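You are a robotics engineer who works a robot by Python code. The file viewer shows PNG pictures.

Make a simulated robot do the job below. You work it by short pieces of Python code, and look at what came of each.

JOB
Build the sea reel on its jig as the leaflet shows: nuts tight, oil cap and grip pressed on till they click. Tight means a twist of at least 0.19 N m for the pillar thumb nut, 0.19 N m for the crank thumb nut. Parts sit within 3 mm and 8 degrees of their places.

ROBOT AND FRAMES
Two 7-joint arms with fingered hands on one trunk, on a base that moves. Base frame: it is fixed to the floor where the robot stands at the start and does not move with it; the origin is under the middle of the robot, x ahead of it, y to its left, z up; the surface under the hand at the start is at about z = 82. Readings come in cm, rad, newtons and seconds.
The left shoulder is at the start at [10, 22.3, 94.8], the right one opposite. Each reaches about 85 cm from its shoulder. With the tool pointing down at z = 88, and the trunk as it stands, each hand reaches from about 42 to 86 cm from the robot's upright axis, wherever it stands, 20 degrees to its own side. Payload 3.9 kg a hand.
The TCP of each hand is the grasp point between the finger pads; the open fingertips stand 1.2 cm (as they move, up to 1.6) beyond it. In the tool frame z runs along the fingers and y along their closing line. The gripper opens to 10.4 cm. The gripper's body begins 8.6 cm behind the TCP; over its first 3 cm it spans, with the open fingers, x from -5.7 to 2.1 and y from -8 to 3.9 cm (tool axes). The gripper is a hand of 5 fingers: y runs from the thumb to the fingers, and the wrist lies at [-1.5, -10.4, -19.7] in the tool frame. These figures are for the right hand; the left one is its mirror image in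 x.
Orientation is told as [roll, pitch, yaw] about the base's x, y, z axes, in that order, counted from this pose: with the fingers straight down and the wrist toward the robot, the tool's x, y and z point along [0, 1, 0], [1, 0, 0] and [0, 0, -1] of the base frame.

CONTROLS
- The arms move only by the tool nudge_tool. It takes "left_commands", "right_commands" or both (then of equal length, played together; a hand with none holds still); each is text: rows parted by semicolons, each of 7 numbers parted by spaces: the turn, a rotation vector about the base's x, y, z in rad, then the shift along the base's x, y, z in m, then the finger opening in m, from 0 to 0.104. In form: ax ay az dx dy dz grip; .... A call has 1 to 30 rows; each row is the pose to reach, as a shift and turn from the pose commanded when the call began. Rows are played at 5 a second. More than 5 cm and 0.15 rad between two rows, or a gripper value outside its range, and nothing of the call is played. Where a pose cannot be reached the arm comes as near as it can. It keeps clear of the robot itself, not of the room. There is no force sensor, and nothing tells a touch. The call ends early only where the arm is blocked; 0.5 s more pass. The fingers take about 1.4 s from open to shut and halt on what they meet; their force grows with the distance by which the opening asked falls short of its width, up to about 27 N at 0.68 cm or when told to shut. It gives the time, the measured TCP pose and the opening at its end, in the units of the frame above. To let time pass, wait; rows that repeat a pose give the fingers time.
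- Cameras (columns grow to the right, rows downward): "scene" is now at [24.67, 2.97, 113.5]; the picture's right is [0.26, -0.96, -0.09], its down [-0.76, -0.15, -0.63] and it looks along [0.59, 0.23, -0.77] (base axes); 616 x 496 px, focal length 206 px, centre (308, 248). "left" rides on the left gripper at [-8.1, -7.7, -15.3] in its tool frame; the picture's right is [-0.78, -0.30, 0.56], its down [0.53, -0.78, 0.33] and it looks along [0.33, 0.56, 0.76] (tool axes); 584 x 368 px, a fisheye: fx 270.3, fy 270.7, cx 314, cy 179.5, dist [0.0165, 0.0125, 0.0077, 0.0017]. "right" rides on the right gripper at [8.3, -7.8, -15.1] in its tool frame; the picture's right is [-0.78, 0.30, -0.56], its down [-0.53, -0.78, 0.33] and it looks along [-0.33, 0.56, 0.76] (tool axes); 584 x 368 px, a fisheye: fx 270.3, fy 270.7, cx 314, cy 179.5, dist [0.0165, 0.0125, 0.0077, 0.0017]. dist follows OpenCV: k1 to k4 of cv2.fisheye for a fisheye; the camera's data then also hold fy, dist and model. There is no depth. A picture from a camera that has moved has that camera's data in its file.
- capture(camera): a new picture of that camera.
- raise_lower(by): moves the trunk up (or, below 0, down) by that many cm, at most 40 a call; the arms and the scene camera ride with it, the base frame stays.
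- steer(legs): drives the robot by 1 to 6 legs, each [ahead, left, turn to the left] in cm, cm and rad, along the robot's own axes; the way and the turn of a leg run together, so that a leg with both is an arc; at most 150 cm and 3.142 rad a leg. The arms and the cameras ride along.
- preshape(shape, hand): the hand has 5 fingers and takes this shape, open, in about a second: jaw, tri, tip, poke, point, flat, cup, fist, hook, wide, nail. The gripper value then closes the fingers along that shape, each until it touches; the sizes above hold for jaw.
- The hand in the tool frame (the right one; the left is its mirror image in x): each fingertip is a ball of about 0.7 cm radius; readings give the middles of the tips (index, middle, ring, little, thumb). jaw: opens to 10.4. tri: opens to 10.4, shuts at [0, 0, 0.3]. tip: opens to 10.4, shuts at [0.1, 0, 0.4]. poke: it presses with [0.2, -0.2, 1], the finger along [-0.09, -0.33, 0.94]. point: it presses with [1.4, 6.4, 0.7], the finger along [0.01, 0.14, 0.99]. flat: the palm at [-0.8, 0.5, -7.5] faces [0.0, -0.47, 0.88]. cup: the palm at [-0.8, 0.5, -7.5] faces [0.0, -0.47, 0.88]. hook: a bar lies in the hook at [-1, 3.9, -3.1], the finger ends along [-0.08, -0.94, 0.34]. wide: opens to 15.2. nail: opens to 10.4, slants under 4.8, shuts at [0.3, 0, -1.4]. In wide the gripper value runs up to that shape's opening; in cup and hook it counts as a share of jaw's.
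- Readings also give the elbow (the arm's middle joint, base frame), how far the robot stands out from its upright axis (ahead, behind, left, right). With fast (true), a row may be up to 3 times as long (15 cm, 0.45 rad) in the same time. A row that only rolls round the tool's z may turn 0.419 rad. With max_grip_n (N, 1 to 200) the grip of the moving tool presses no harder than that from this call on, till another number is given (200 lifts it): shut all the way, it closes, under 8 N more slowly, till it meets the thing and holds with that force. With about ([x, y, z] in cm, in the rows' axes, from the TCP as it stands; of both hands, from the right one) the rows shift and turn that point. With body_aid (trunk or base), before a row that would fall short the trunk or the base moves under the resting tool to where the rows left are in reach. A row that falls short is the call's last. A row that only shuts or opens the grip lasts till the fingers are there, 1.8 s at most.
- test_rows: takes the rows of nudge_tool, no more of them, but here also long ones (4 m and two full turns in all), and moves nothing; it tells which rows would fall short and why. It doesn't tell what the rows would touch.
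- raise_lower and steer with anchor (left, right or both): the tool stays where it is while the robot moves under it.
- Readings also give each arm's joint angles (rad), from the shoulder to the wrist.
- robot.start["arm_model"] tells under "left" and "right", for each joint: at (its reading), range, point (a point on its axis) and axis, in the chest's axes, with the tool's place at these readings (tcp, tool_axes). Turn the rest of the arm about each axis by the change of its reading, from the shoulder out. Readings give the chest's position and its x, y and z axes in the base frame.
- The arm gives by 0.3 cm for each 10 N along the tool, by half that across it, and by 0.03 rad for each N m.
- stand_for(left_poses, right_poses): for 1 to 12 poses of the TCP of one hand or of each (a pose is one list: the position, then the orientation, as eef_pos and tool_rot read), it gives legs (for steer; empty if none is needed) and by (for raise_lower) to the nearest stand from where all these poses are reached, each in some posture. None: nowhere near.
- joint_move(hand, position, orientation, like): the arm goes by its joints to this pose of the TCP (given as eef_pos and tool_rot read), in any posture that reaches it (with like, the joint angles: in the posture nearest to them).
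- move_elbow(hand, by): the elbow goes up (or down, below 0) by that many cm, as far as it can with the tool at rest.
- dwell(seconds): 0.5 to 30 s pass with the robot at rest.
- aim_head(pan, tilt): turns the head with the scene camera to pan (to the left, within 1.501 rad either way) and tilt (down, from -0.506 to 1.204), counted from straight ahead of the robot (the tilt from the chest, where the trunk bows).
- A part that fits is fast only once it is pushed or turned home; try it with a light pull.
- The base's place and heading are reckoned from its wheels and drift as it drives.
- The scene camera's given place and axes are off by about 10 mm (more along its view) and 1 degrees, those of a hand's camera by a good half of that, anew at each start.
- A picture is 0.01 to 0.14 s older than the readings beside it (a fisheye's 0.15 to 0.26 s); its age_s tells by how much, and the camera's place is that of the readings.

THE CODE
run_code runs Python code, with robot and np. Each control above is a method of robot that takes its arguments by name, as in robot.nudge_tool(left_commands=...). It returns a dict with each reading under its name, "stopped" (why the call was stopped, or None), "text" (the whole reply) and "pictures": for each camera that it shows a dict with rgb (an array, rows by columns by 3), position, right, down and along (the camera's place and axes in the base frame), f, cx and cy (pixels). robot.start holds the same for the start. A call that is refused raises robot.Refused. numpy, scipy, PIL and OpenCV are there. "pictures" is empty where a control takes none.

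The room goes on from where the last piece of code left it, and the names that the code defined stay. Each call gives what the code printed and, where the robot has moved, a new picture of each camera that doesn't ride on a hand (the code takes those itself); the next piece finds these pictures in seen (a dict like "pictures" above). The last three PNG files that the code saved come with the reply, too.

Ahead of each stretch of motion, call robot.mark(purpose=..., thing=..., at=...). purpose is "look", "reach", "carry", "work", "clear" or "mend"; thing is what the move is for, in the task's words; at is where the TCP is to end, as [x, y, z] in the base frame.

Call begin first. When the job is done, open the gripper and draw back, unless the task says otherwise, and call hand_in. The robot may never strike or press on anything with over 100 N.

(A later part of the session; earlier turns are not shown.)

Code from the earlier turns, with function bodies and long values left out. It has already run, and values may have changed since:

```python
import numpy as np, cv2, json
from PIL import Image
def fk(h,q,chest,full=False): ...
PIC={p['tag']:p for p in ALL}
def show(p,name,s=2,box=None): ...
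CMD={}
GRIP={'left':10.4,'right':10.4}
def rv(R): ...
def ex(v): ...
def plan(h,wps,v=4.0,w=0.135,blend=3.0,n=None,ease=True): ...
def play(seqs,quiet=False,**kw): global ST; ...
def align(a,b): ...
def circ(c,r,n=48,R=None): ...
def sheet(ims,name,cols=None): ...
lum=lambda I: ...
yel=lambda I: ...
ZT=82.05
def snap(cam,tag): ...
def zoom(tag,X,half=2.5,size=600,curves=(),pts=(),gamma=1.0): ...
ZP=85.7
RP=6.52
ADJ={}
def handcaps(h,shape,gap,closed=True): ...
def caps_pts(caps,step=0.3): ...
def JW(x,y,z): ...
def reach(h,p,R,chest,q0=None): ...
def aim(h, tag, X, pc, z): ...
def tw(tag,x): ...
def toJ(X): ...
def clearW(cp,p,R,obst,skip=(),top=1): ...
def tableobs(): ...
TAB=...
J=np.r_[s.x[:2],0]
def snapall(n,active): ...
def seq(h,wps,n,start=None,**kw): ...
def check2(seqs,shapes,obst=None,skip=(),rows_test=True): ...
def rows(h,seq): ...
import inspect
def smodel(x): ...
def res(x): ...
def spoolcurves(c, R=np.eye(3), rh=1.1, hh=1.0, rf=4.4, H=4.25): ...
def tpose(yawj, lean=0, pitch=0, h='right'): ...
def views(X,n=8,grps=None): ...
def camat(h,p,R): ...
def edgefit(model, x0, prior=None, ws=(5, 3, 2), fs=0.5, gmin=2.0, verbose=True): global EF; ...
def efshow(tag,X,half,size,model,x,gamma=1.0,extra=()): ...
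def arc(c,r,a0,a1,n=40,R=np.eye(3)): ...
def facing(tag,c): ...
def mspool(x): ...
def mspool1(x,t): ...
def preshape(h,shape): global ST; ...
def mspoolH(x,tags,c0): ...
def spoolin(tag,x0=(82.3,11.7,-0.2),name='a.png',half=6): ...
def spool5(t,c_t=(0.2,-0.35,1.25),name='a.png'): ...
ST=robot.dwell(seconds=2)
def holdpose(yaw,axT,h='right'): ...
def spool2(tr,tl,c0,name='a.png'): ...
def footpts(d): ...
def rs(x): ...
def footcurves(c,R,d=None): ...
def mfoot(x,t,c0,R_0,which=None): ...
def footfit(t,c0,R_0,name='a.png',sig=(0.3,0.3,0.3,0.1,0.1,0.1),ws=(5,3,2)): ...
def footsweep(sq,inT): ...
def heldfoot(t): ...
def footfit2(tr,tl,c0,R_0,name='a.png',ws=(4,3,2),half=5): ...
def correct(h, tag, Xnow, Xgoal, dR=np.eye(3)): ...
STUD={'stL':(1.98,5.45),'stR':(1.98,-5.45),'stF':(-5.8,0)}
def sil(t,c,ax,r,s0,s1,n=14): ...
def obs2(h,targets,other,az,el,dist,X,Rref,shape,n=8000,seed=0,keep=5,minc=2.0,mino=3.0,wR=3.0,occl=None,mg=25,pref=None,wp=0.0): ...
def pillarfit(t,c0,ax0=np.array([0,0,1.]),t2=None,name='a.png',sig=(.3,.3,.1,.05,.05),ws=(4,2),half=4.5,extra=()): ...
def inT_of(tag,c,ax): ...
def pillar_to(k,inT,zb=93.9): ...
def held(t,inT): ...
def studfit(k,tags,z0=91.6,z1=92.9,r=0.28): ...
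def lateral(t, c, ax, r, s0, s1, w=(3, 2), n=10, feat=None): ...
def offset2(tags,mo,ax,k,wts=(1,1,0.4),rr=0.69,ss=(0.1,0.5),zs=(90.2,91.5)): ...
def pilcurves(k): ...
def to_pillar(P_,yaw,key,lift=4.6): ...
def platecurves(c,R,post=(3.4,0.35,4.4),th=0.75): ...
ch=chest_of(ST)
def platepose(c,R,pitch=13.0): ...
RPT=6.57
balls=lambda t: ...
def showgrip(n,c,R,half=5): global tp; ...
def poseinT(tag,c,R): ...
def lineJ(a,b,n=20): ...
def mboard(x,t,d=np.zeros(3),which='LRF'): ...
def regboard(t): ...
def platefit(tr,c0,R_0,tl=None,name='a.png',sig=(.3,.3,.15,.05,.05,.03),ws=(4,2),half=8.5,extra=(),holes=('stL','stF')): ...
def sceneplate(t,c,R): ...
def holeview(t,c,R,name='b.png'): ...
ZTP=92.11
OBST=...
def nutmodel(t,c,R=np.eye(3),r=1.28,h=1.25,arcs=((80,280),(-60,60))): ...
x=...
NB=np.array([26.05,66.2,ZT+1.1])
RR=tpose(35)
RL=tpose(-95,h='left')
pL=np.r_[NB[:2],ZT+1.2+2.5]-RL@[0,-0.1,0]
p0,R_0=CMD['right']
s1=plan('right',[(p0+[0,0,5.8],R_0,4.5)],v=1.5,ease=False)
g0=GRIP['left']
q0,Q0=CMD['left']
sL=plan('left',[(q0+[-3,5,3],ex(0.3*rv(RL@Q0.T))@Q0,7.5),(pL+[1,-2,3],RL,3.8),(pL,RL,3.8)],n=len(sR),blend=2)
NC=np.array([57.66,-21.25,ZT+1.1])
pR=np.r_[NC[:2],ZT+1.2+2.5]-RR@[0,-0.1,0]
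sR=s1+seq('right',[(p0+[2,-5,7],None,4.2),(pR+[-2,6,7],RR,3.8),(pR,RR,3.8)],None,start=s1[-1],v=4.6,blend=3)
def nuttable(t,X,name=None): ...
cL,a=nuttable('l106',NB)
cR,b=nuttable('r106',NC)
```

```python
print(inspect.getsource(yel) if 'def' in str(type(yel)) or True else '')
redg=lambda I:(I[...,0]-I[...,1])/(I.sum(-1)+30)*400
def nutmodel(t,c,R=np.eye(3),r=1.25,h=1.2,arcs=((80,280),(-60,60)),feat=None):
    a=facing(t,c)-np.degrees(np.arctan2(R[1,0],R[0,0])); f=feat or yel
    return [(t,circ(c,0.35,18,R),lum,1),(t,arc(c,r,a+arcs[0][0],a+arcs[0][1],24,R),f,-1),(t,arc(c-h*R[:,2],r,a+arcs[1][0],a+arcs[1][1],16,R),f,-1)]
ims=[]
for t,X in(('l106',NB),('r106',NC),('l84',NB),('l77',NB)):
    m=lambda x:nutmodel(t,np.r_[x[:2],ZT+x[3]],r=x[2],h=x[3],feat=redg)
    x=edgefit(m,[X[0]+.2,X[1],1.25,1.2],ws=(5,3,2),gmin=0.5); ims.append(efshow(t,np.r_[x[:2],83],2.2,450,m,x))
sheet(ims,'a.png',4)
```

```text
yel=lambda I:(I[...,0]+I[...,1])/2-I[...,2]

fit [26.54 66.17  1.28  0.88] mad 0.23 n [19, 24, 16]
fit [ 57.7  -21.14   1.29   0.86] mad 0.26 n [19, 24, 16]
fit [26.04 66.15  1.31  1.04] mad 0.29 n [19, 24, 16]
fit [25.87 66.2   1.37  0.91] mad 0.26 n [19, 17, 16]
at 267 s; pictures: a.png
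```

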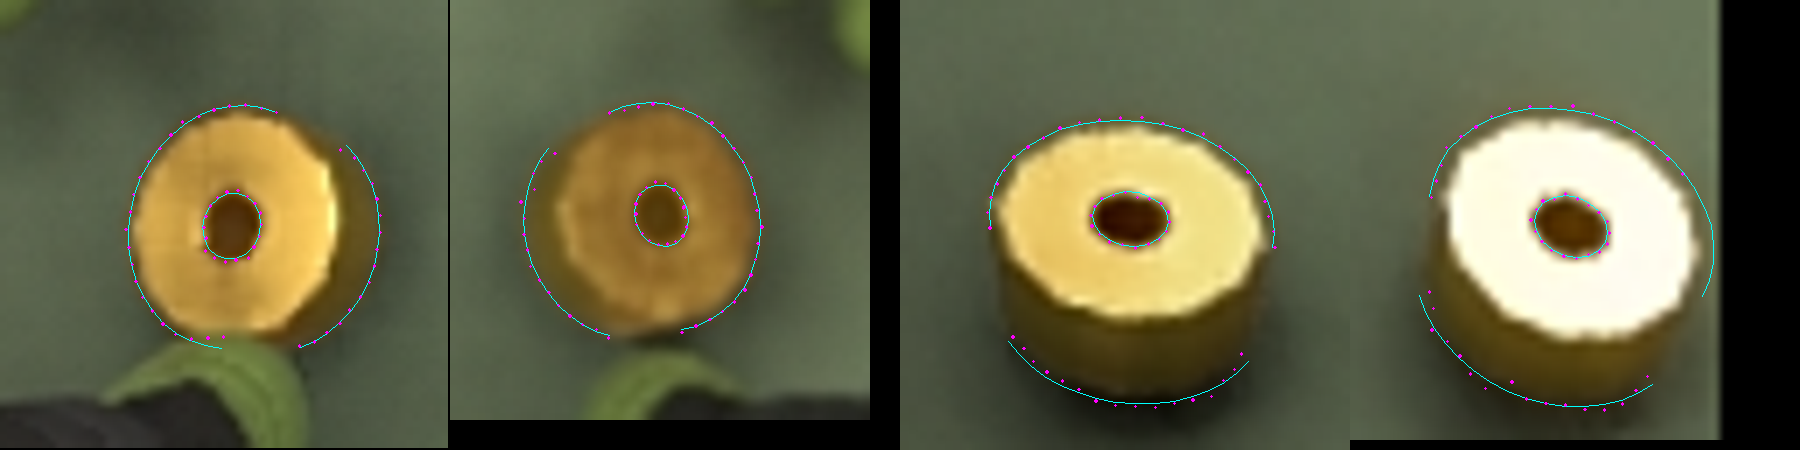

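```python
def nutmodel(t,c,R=np.eye(3),r=1.19,h=1.05,arcs=((80,280),(-60,60))):
    a=facing(t,c)-np.degrees(np.arctan2(R[1,0],R[0,0]))
    return [(t,circ(c,0.35,18,R),lum,1),(t,arc(c,r,a+arcs[0][0],a+arcs[0][1],24,R),lum,0),(t,arc(c-h*R[:,2],r,a+arcs[1][0],a+arcs[1][1],16,R),None,0)]
def nuttable(t,X,sz=0.08,ws=(6,4,2),arcs=((0,350),(-50,50))):
    m=lambda x:nutmodel(t,np.r_[x[:2],ZT+1.1+x[2]],arcs=arcs)[:2]
    x=edgefit(m,[X[0],X[1],0],prior=lambda x:[x[2]/sz*3],ws=ws,gmin=1)
    c=np.r_[x[:2],ZT+1.1+x[2]]; pm,Rm=PIC[t]['tool']; print(t,'nut top in tool',Rm.T@(c-pm-ADJ.get(t,0)))
    return c,efshow(t,c,3.5,800,m,x)
cL,a=nuttable('l106',[26.4,66.25]); cR,b=nuttable('r106',[57.56,-21.1])
pcN=np.array([0.0,-0.13,0.38])
tL=aim('left','l106',cL,pcN,83.2); tR=aim('right','r106',cR,pcN,83.2); print(tL,tR)
play({'left':plan('left',[(tL+[0,0,1.2],None,3.6),(tL,None,3.6)],v=0.8,blend=0.3),'right':plan('right',[(tR+[0,0,1.2],None,3.6),(tR,None,3.6)],v=0.8,blend=0.3)})
snapall(107,'right')
print(ST['left_fingertips'],ST['right_fingertips'])
cL,a=nuttable('l107',cL); cR,b=nuttable('r107',cR); sheet([a,b],'a.png')
```

```text
fit [26.43 66.25 -0.01] mad 0.35 n [19, 24]
l106 nut top in tool [ 0.21 -0.34  2.59]
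fit [ 57.55 -21.13  -0.  ] mad 0.43 n [19, 24]
r106 nut top in tool [-0.04 -0.05  2.41]
[26.26 66.33 83.22] [ 57.82 -21.15  83.39]
left t=268.5 pos [26.31 66.14 83.27] err [ 0.05 -0.19  0.05] rerr [ 0.    0.   -0.14] gap 3.72
right t=268.5 pos [ 57.74 -21.03  83.26] err [-0.08  0.12 -0.13] rerr [-0.04  0.04  0.15] gap 3.64
[[-0.86, 2.44, 0.4], [0.93, 2.51, 0.41], [2.49, -0.65, -5.49], [3.67, -0.75, -6.14], [-0.02, -2.74, 0.3]] [[0.92, 2.55, 0.42], [-0.93, 2.55, 0.41], [-2.51, -0.71, -5.64], [-3.59, -0.76, -6.24], [0.07, -2.71, 0.32]]
fit [26.34 66.24  0.01] mad 0.36 n [19, 24]
l107 nut top in tool [0.02 0.01 0.12]
fit [ 57.71 -21.25   0.01] mad 0.21 n [19, 23]
r107 nut top in tool [-0.17 -0.21  0.12]
at 269 s; pictures: scene, a.png
```

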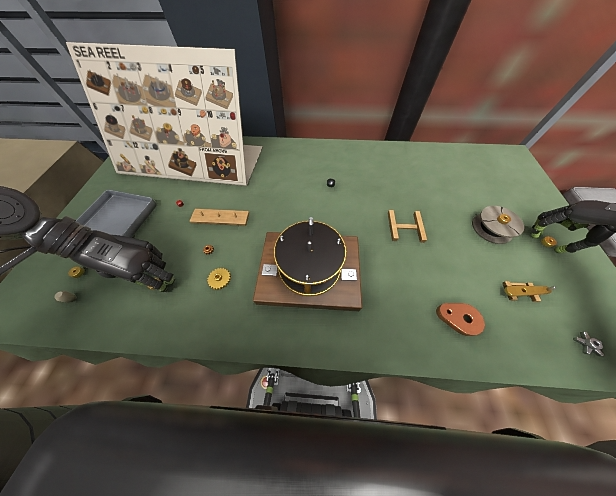

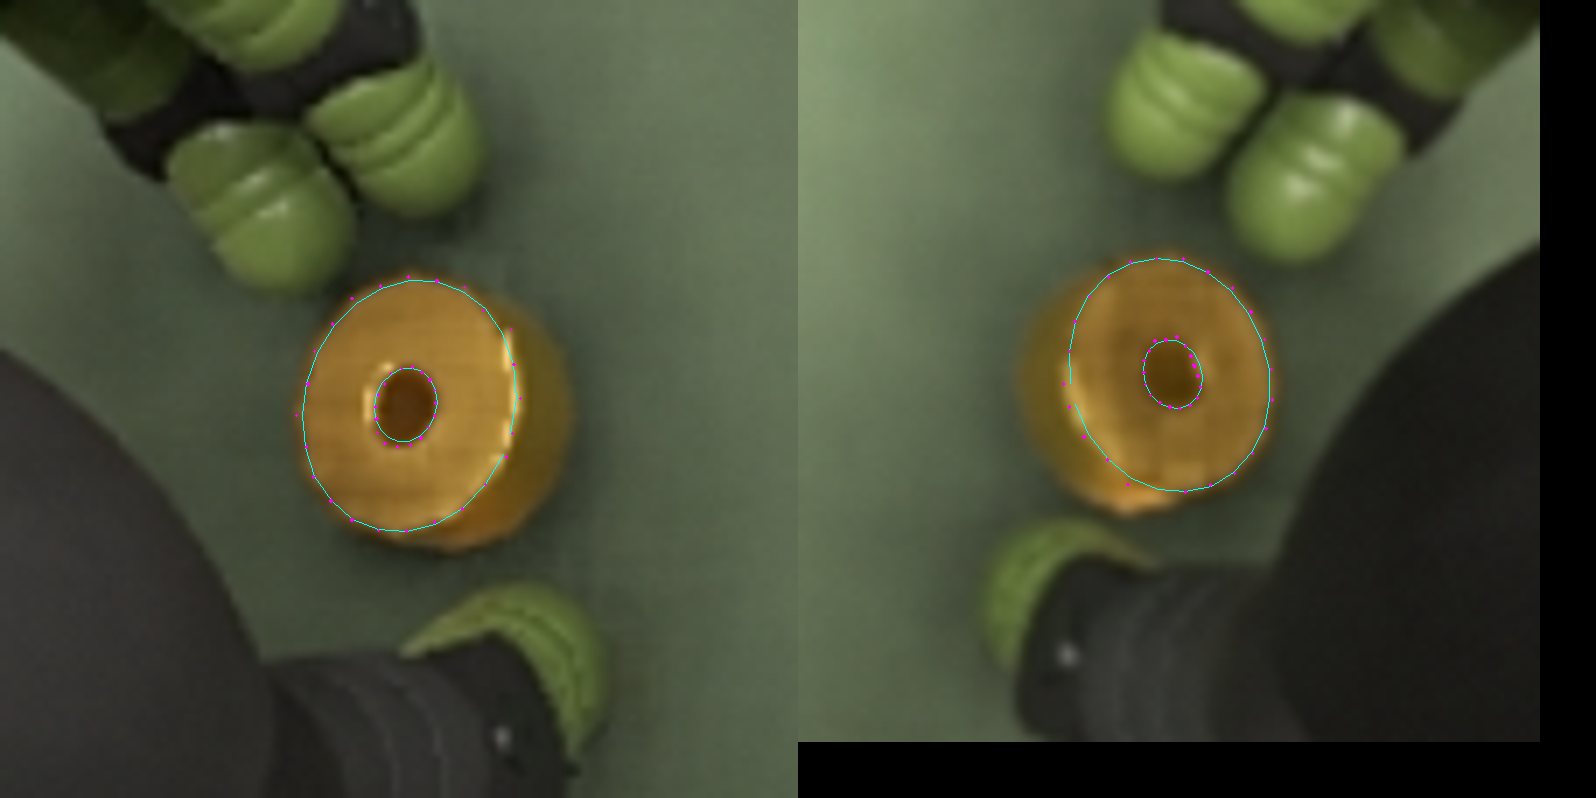

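```python
snap('left','l108'); snap('right','r108'); snap('scene','s108')
sheet([Image.fromarray(PIC[t]['rgb']).resize((1168,736)) for t in ('l108','r108')],'a.png',1)
show(PIC['s108'],'b.png',2)
```

```text
at 269 s; pictures: a.png, b.png
```

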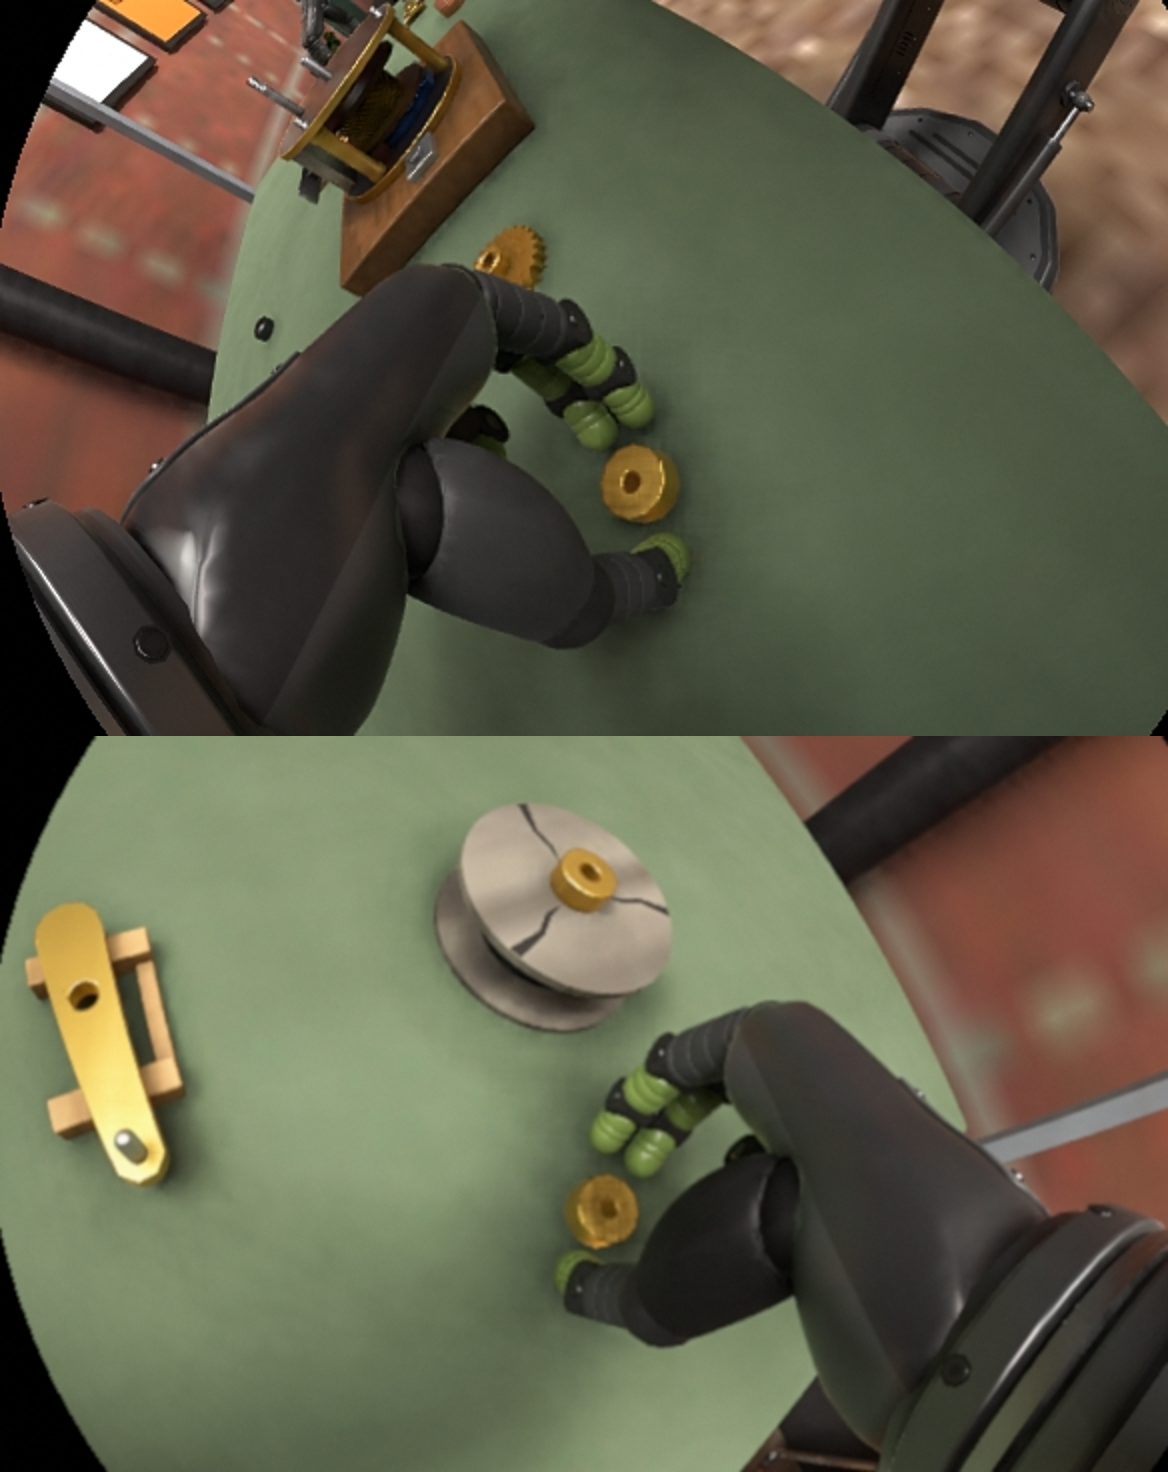

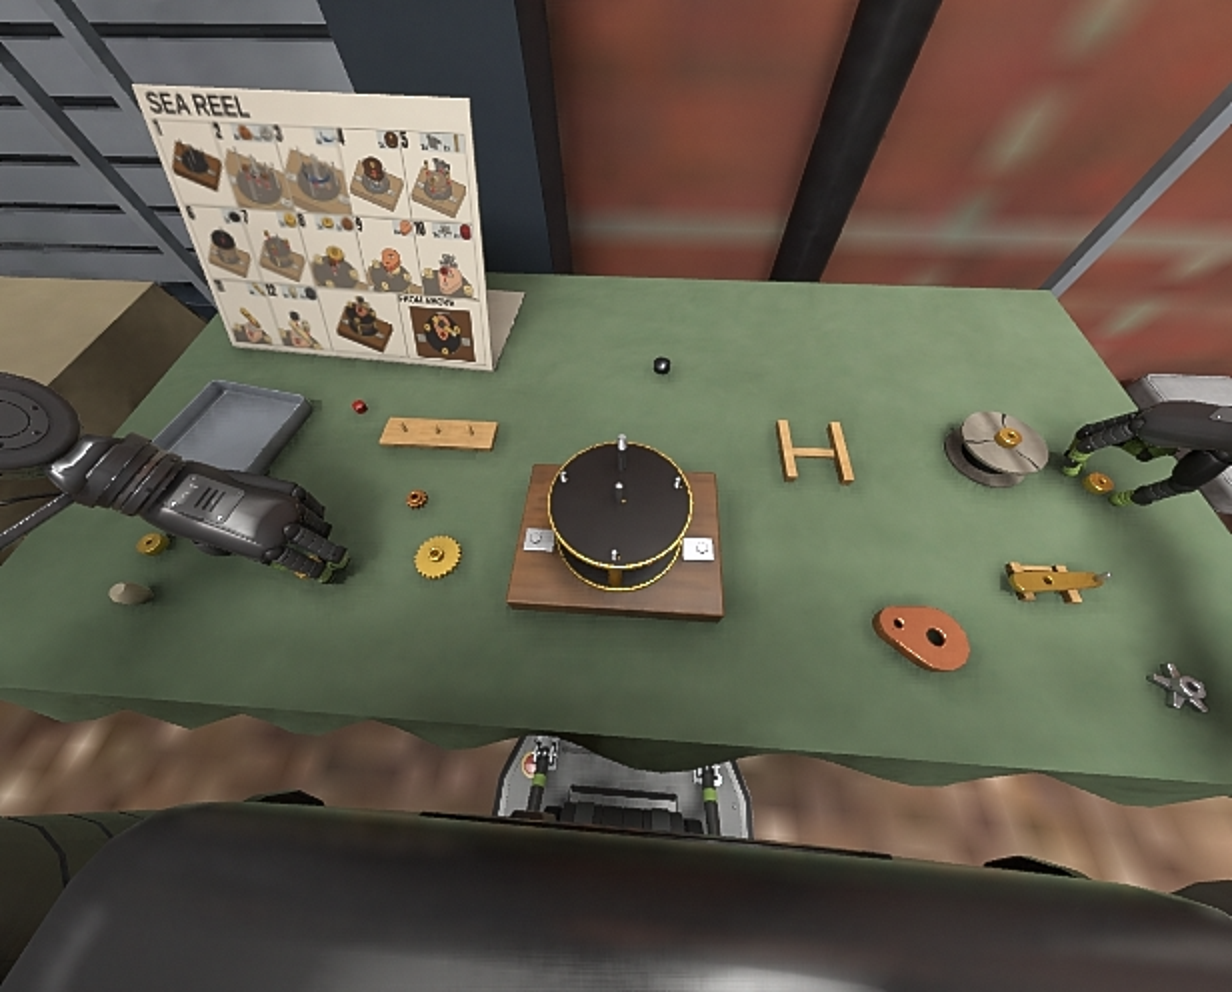

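```python
pL,RL=CMD['left']; pR,RR=CMD['right']
pL2=pL+np.array([0,0,-0.06]); pR2=pR+RR@np.array([-0.12,0,0.06])
robot.mark(purpose='reach',thing='pillar thumb nuts',at=[float(x) for x in pL2])
play({'left':[(pL2,RL,3.0)]+[(pL2,RL,0)]*3,'right':[(pR2,RR,3.0)]+[(pR2,RR,0)]*3},max_grip_n=6)
print(ST['left_fingertips'],ST['right_fingertips'])
snap('left','l109'); snap('right','r109')
sheet([zoom(t,tw(t,[0,0,0.4]),3.5,800) for t in ('l109','r109')],'a.png')
```

```text
left t=270.4 pos [26.36 66.14 83.22] err [ 0.1  -0.19  0.06] rerr [ 0.    0.   -0.14] gap 2.2
right t=270.4 pos [ 57.79 -21.12  83.2 ] err [-0.11  0.12 -0.13] rerr [-0.04  0.04  0.15] gap 1.76
[[-0.9, 1.83, 0.43], [0.98, 1.67, 0.28], [2.52, -0.55, -6.5], [3.65, -0.53, -7.03], [-0.04, -1.59, 0.16]] [[0.88, 1.59, 0.41], [-0.94, 1.51, 0.49], [-2.53, -0.68, -6.06], [-3.54, -0.7, -6.65], [0.06, -1.73, 0.3]]
at 270 s; pictures: scene, a.png
```

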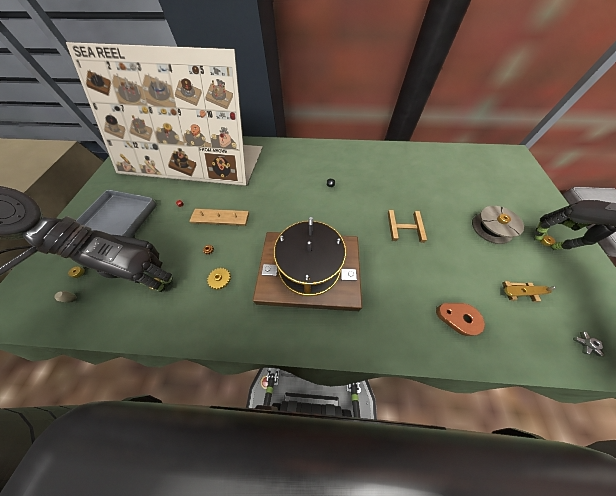

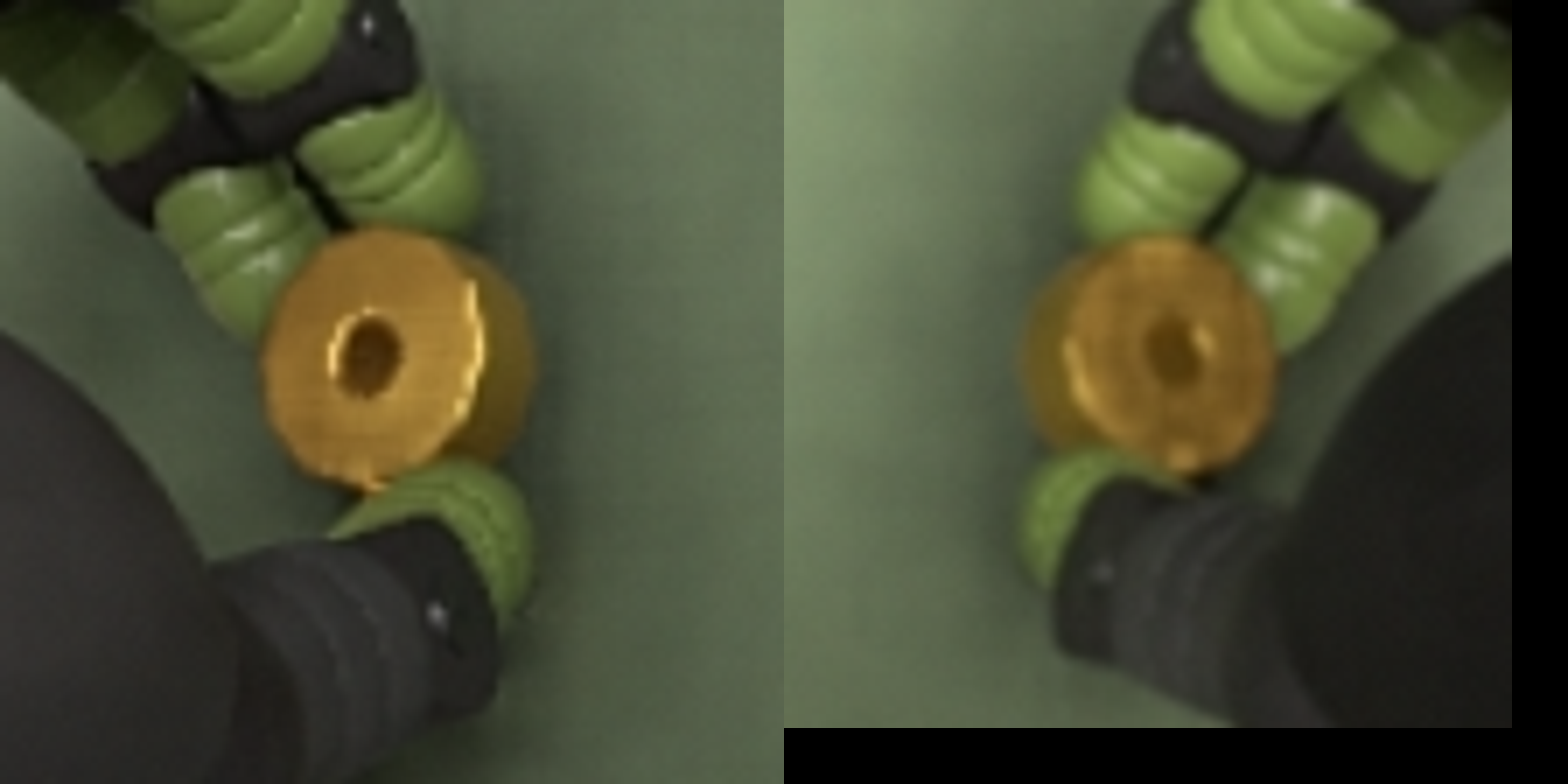

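```python
ims=[]
for t in ('l109','r109'):
    c,im=nuttable(t,tw(t,[0,0,0.1]),ws=(5,3,2),arcs=((20,200),(-50,50))); print(c); ims.append(im)
pL,RL=CMD['left']; pR,RR=CMD['right']
robot.mark(purpose='carry',thing='pillar thumb nuts',at=[float(x) for x in pL+[0,0,4]])
dz=[0.3,0.8,1.6,2.6,3.8]
play({'left':[(pL+[0,0,z],RL,0) for z in dz],'right':[(pR+[0,0,z],RR,0) for z in dz]})
print(ST['left_fingertips'],ST['right_fingertips'])
snap('left','l110'); snap('right','r110')
sheet(ims+[zoom(t,tw(t,[0,0,0.4]),3.5,800) for t in ('l110','r110')],'a.png',2)
```

```text
fit [26.34 65.91  0.01] mad 0.35 n [19, 23]
l109 nut top in tool [-0.06  0.34  0.07]
[26.34 65.91 83.16]
fit [ 57.9  -21.03   0.  ] mad 0.24 n [19, 19]
r109 nut top in tool [-0.01  0.09  0.01]
[ 57.9  -21.03  83.15]
left t=271.9 pos [26.19 66.31 86.96] err [-0.07 -0.02 -0.  ] rerr [ 0.01 -0.11 -0.14] gap 2.16
right t=271.9 pos [ 57.96 -21.28  87.09] err [ 0.06 -0.04 -0.04] rerr [-0.12 -0.04  0.15] gap 1.68
[[-0.9, 1.83, 0.43], [0.98, 1.67, 0.28], [2.56, -0.46, -6.56], [3.65, -0.53, -7.03], [-0.03, -1.58, 0.37]] [[0.88, 1.59, 0.41], [-0.94, 1.51, 0.49], [-2.49, -0.45, -6.59], [-3.8, -0.62, -7.1], [0.06, -1.73, 0.3]]
at 272 s; pictures: scene, a.png
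```

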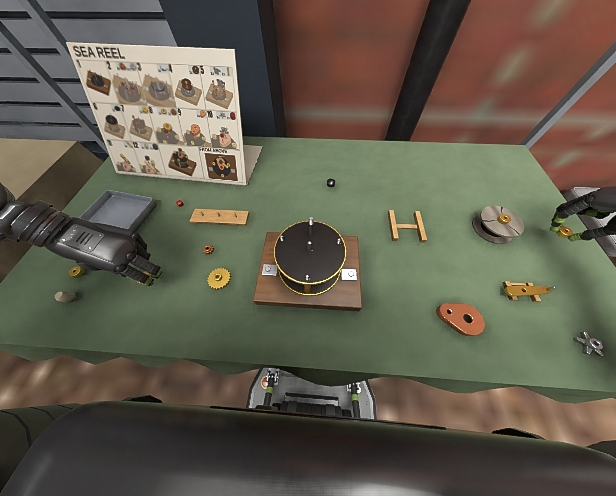

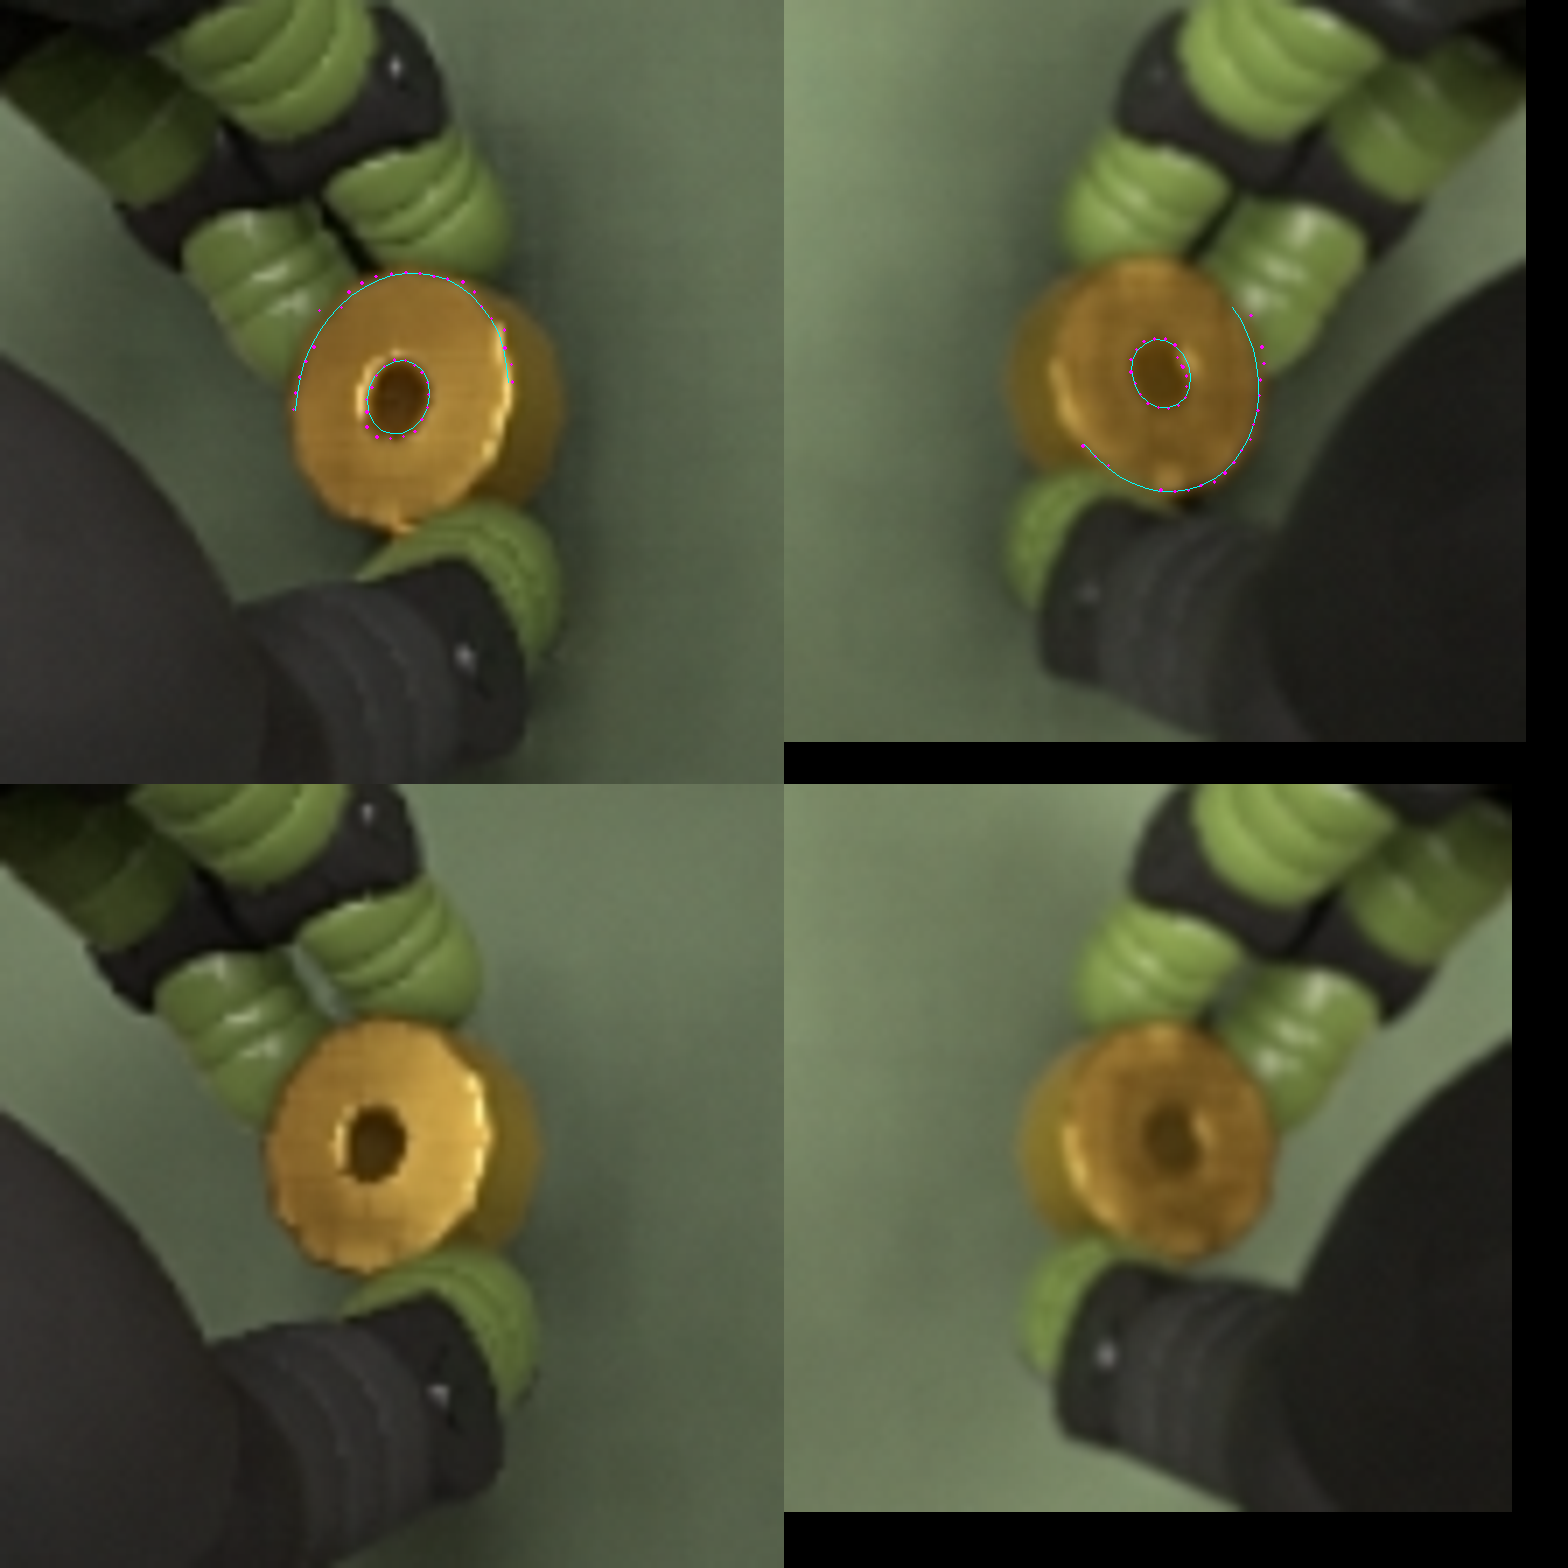

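```python
TAB.pop('nutB'); TAB.pop('nutC')
def nutheld(t,c0T,axT=np.array([0,0,-1.]),sz=0.06,st=0.05,ws=(4,3,2),r=1.2,h=1.1,arcs=((-170,170),(-35,35))):
    pm,Rm=PIC[t]['tool']; c0=tw(t,c0T); R_0=align(np.array([0,0,1.]),Rm@axT)
    def m(x):
        return nutmodel(t,c0+x[:3],ex(np.r_[x[3:5],0])@R_0,r=r,h=h,arcs=arcs)
    x=edgefit(m,np.zeros(5),prior=lambda x:[x[0]/.3,x[1]/.3,x[2]/sz,x[3]/st,x[4]/st],ws=ws,gmin=1)
    c=c0+x[:3]; ax=(ex(np.r_[x[3:5],0])@R_0)[:,2]; inT=inT_of(t,c,ax); print(t,'in tool',inT[0],np.round(inT[1],3))
    return inT,efshow(t,c,2.5,700,m,x)
ims=[]
for t,c0 in (('l109',[-0.06,0.34,0.07]),('l110',[-0.06,0.34,0.07]),('r109',[-0.01,0.09,0.01]),('r110',[-0.01,0.09,0.01])):
    inT,im=nutheld(t,c0); ims.append(im); globals()['nut_'+t]=inT
sheet(ims,'a.png',2)
XF=JW(*STUD['stF'],0)
cp=caps_pts(handcaps('left','tri',3.6),1.2)
W=np.vstack([XF+[0,0,z]+cp[0]@tpose(y,h='left').T for y in range(-85,-220,-15) for z in (93.3,95)]); Wr=np.tile(cp[1],len(W)//len(cp[1]))
W0=XF+[0,0,95]+cp[0]@tpose(-85,h='left').T
tg=np.array([XF+[0,0,93.3],XF+[0,0,95],XF+[0,0,92.1]])
ob=obs2('right',tg,(W,Wr),(-150,-60),(8,35),(14,26),XF+[0,0,93.3],tpose(60),('tri',2.4),n=6000,occl=[(XF+[0,0,92.9],(W0,cp[1]))],pref=JW(2,-14,95),wp=0.2)
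```

```text
fit [ 0.04 -0.02 -0.04 -0.01 -0.04] mad 0.34 n [19, 23, 16]
l109 in tool [-0.02  0.37  0.11] [-0.04 -0.02 -1.  ]
fit [ 0.04  0.01 -0.11 -0.01 -0.04] mad 0.46 n [19, 24, 15]
l110 in tool [-0.02  0.34  0.18] [-0.04 -0.01 -1.  ]
fit [ 0.03 -0.   -0.04 -0.03 -0.06] mad 0.40 n [19, 22, 16]
r109 in tool [-0.03  0.11  0.05] [ 0.06 -0.02 -1.  ]
fit [-0.01 -0.04 -0.03  0.   -0.1 ] mad 0.52 n [19, 23, 16]
r110 in tool [-0.03  0.06  0.03] [ 0.07 -0.07 -0.99]
{'own': 2185, 'obst': 947, 'vis': 1655, 'chest': 785, 'fov': 92, 'head': 8, 'other': 79} 54
[45.75 32.65 98.04] [ 0.41 -1.31  0.91] {'az': -91, 'el': 8, 'D': 14.6, 'px': (56, 204), 'c': (2.77, 'top', 'tprox'), 'dmin': 3.7, 'rot': 76} [ 1.68  0.89 -2.06  2.21  1.58  0.84 -0.24] [ 38.78 -16.14 104.83]
[46.63 22.04 88.37] [ 0.24 -0.43  1.17] {'az': -83, 'el': 18, 'D': 24.0, 'px': (137, 52), 'c': (2.8, 'board', 'ttip'), 'dmin': 12.3, 'rot': 28} [ 2.02  1.15 -2.12  2.18  2.35 -0.27 -0.67] [ 32.32 -22.13 109.96]
[46.76 27.93 91.73] [-0.09 -0.8   1.49] {'az': -86, 'el': 10, 'D': 20.6, 'px': (144, 70), 'c': (2.43, 'top', 'itip'), 'dmin': 7.7, 'rot': 48} [ 1.37  1.11 -1.48  2.18  2.71 -0.18 -1.47] [ 33.05 -21.25 101.21]
[46.01 30.31 93.82] [-0.29 -0.81  1.74] {'az': -83, 'el': 12, 'D': 19.6, 'px': (152, 82), 'c': (2.3, 'top', 'itip'), 'dmin': 5.0, 'rot': 54} [ 1.41  1.04 -1.46  2.16  2.7  -0.24 -1.55] [ 34.94 -19.67 101.24]
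[48.14 21.93 90.58] [ 0.18 -0.78  0.98] {'az': -91, 'el': 10, 'D': 22.7, 'px': (85, 69), 'c': (4.43, 'board', 'ttip'), 'dmin': 12.1, 'rot': 46} [ 1.51  1.31 -1.73  2.31  2.04  0.11 -0.61] [ 28.1  -24.82 104.1 ]
at 272 s; pictures: a.png
```

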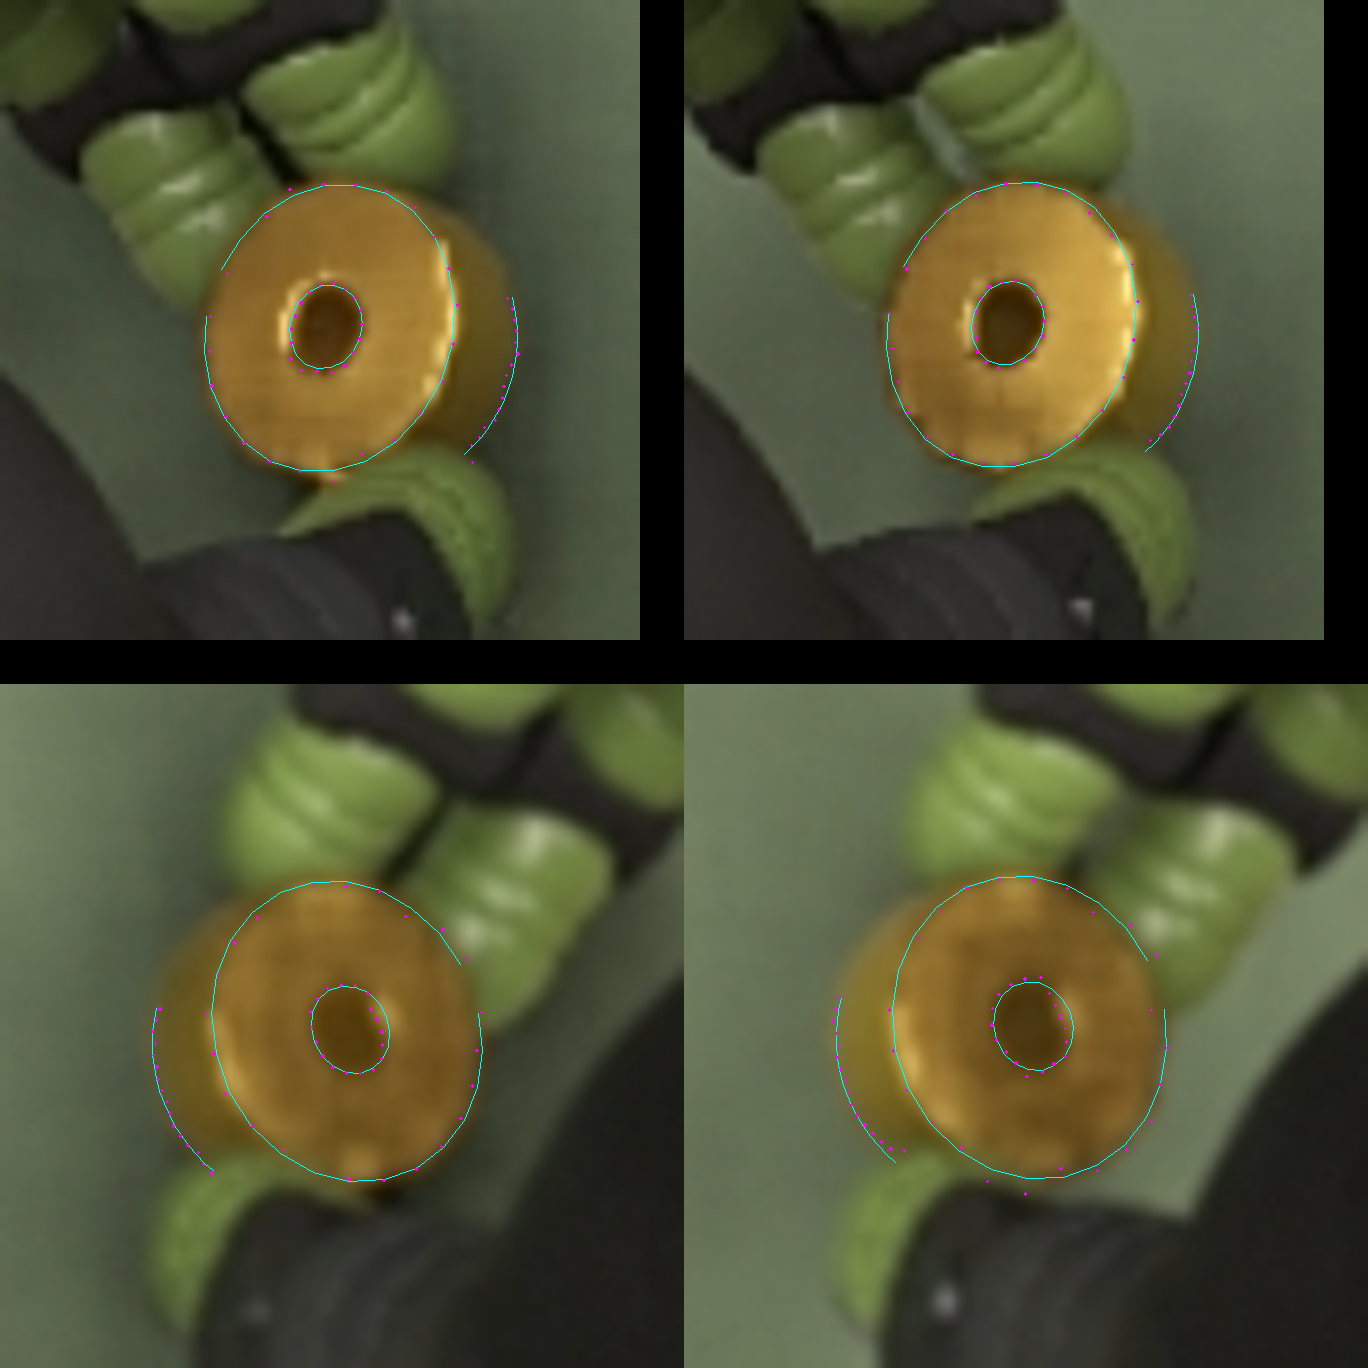

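```python
NH=1.0
nutB=(np.array([-0.05,0.30,0.18]),np.array([0,0,-1.])); nutC=(np.array([0.0,0.05,0.11]),np.array([0,0,-1.]))
RF=tpose(-85,h='left'); ZS=93.25
pF=XF+[0,0,ZS+0.6+NH]-RF@nutB[0]; print(pF)
pO,RO=ob[1][0],ob[1][1]
sL=seq('left',[(np.array([26.5,61,95.5]),),(pF+[-1,7,2.2],RF),(pF+[0,0,1.2],RF),(pF,RF)],18,v=3.2)
sR=seq('right',[(np.array([56,-17,93]),),(np.array([49,13,92]),RO),(pO,RO)],len(sL),v=3.2)
check2({'left':sL,'right':sR},{'left':('tri',2.2),'right':('tri',2.2)})
```

```text
[31.52 32.86 95.03]
18 rows {'left': (1.17, 'stF', 'itip', 17), 'right': (2.79, 'board', 'ttip', 17), 'both': (14.2, 17)}
every row is in reach
at 272 s; pictures: scene
```

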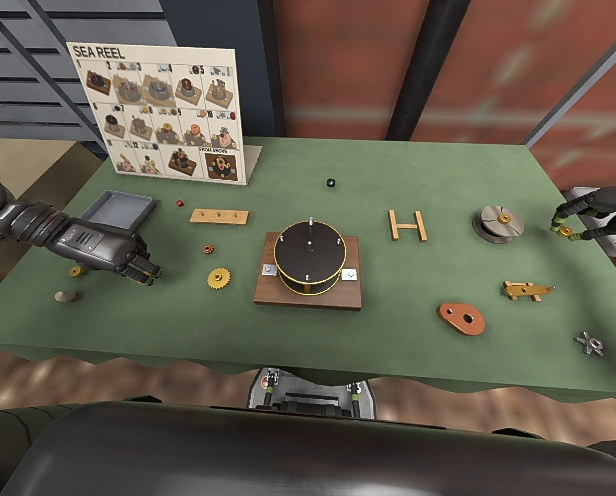

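```python
robot.mark(purpose='carry',thing='pillar thumb nut',at=[float(x) for x in pF])
play({'left':sL,'right':sR})
snapall(111,'left')
sheet([Image.fromarray(PIC[t]['rgb']).resize((1168,736)) for t in ('l111','r111')],'a.png',1)
sheet([zoom(t,XF+[0,0,93.8],3.5,700,curves=[(circ(XF+[0,0,93.25],0.29),'red'),(circ(XF+[0,0,ZTP],0.29),'red')]) for t in ('l111','r111','s111')],'b.png')
```

```text
left t=275.9 pos [31.7 32.7 94.9] err [ 0.18 -0.16 -0.13] rerr [-0.04 -0.07 -0.29] gap 2.16
right t=275.9 pos [46.71 21.95 88.39] err [ 0.08 -0.09  0.02] rerr [-0.29 -0.    0.01] gap 1.66
at 276 s; pictures: scene, a.png
```

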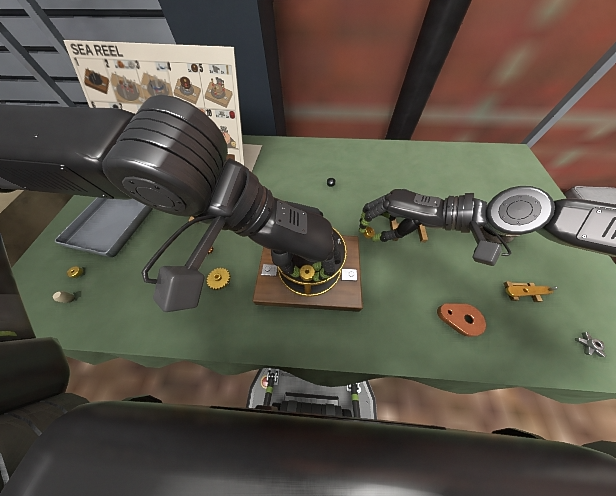

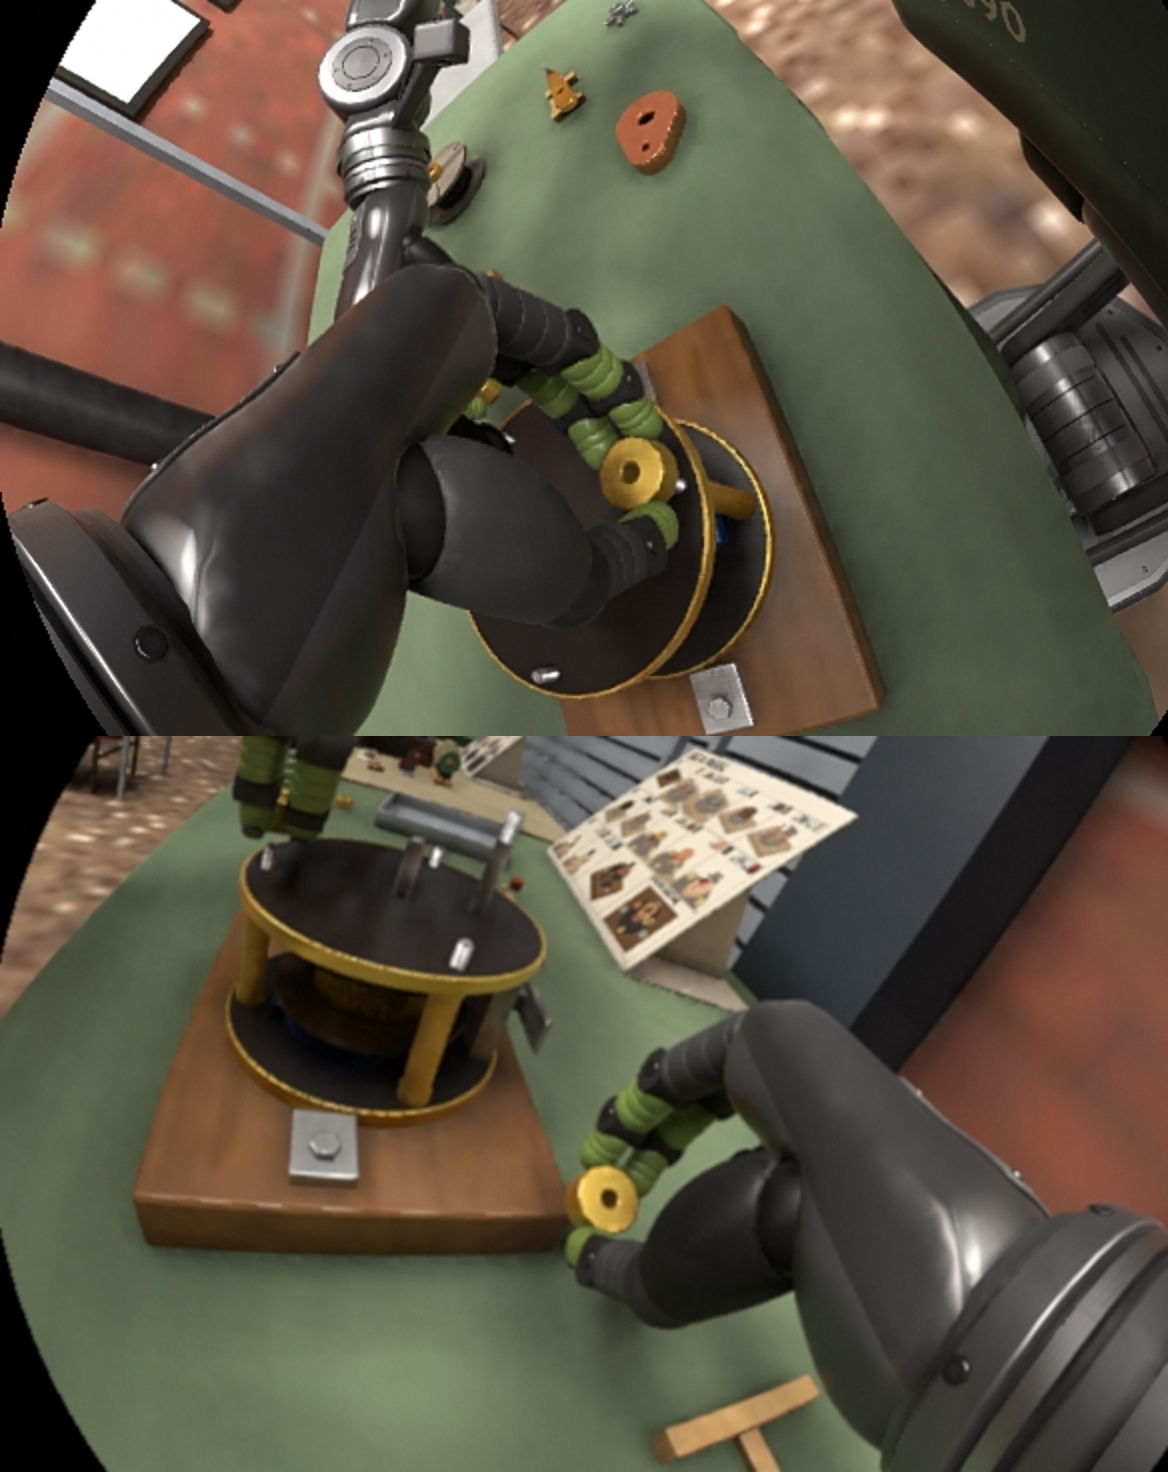

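```python
def regtop(t,arcs,sz=0.1,studs=(),ws=(4,2.5,2),base=()):
    # shift of the camera so that the top plate's dark face (and bare studs) fit the picture
    ADJ.pop(t,None); up=np.array([0,0,1.])
    def m(x):
        o=[(t,arc(J+[0,0,ZTP]-x,RPT,a0+9.37,a1+9.37,max(6,int((a1-a0)/2.5))),yel,0) for a0,a1 in arcs]
        o+=[(t,arc(J+[0,0,ZP]-x,RP,a0+9.37,a1+9.37,max(6,int((a1-a0)/2.5))),yel,0) for a0,a1 in base]
        for k in studs: o+=[(t,L,lum,0) for L in sil(t,JW(*STUD[k],0)-x,up,0.29,92.3,93.0,6)]
        return o
    x=edgefit(m,np.zeros(3),prior=lambda x:[x[0]/.3,x[1]/.3,x[2]/sz],ws=ws,gmin=1.5)
    im=efshow(t,J+[0,0,ZTP],8,900,m,x); ADJ[t]=x; return im
im1=regtop('l111',[(35,215)],studs=('stL',))
inT,im2=nutheld('l111',nutB[0],h=NH)
c,ax=held('l111',inT); print('nut top',toJ(c),'bottom',toJ(c-NH*ax))
ims=[zoom(t,XF+[0,0,93.8],3.0,700,curves=[(circ(XF+[0,0,93.25],0.29),'red'),(circ(XF+[0,0,ZTP],0.29),'red'),(circ(c,1.2),'cyan'),(circ(c,0.35),'cyan')]) for t in ('l111','s111')]
sheet([im1,im2]+ims,'a.png',2)
```

```text
fit [0.03 0.08 0.04] mad 0.10 n [69, 5, 6]
fit [ 0.02 -0.01  0.03  0.01 -0.01] mad 0.42 n [19, 23, 16]
l111 in tool [-0.04  0.32  0.15] [-0.01  0.   -1.  ]
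nut top [[-5.56 -0.08 94.8 ]] bottom [[-5.55 -0.07 93.8 ]]
at 276 s; pictures: a.png
```

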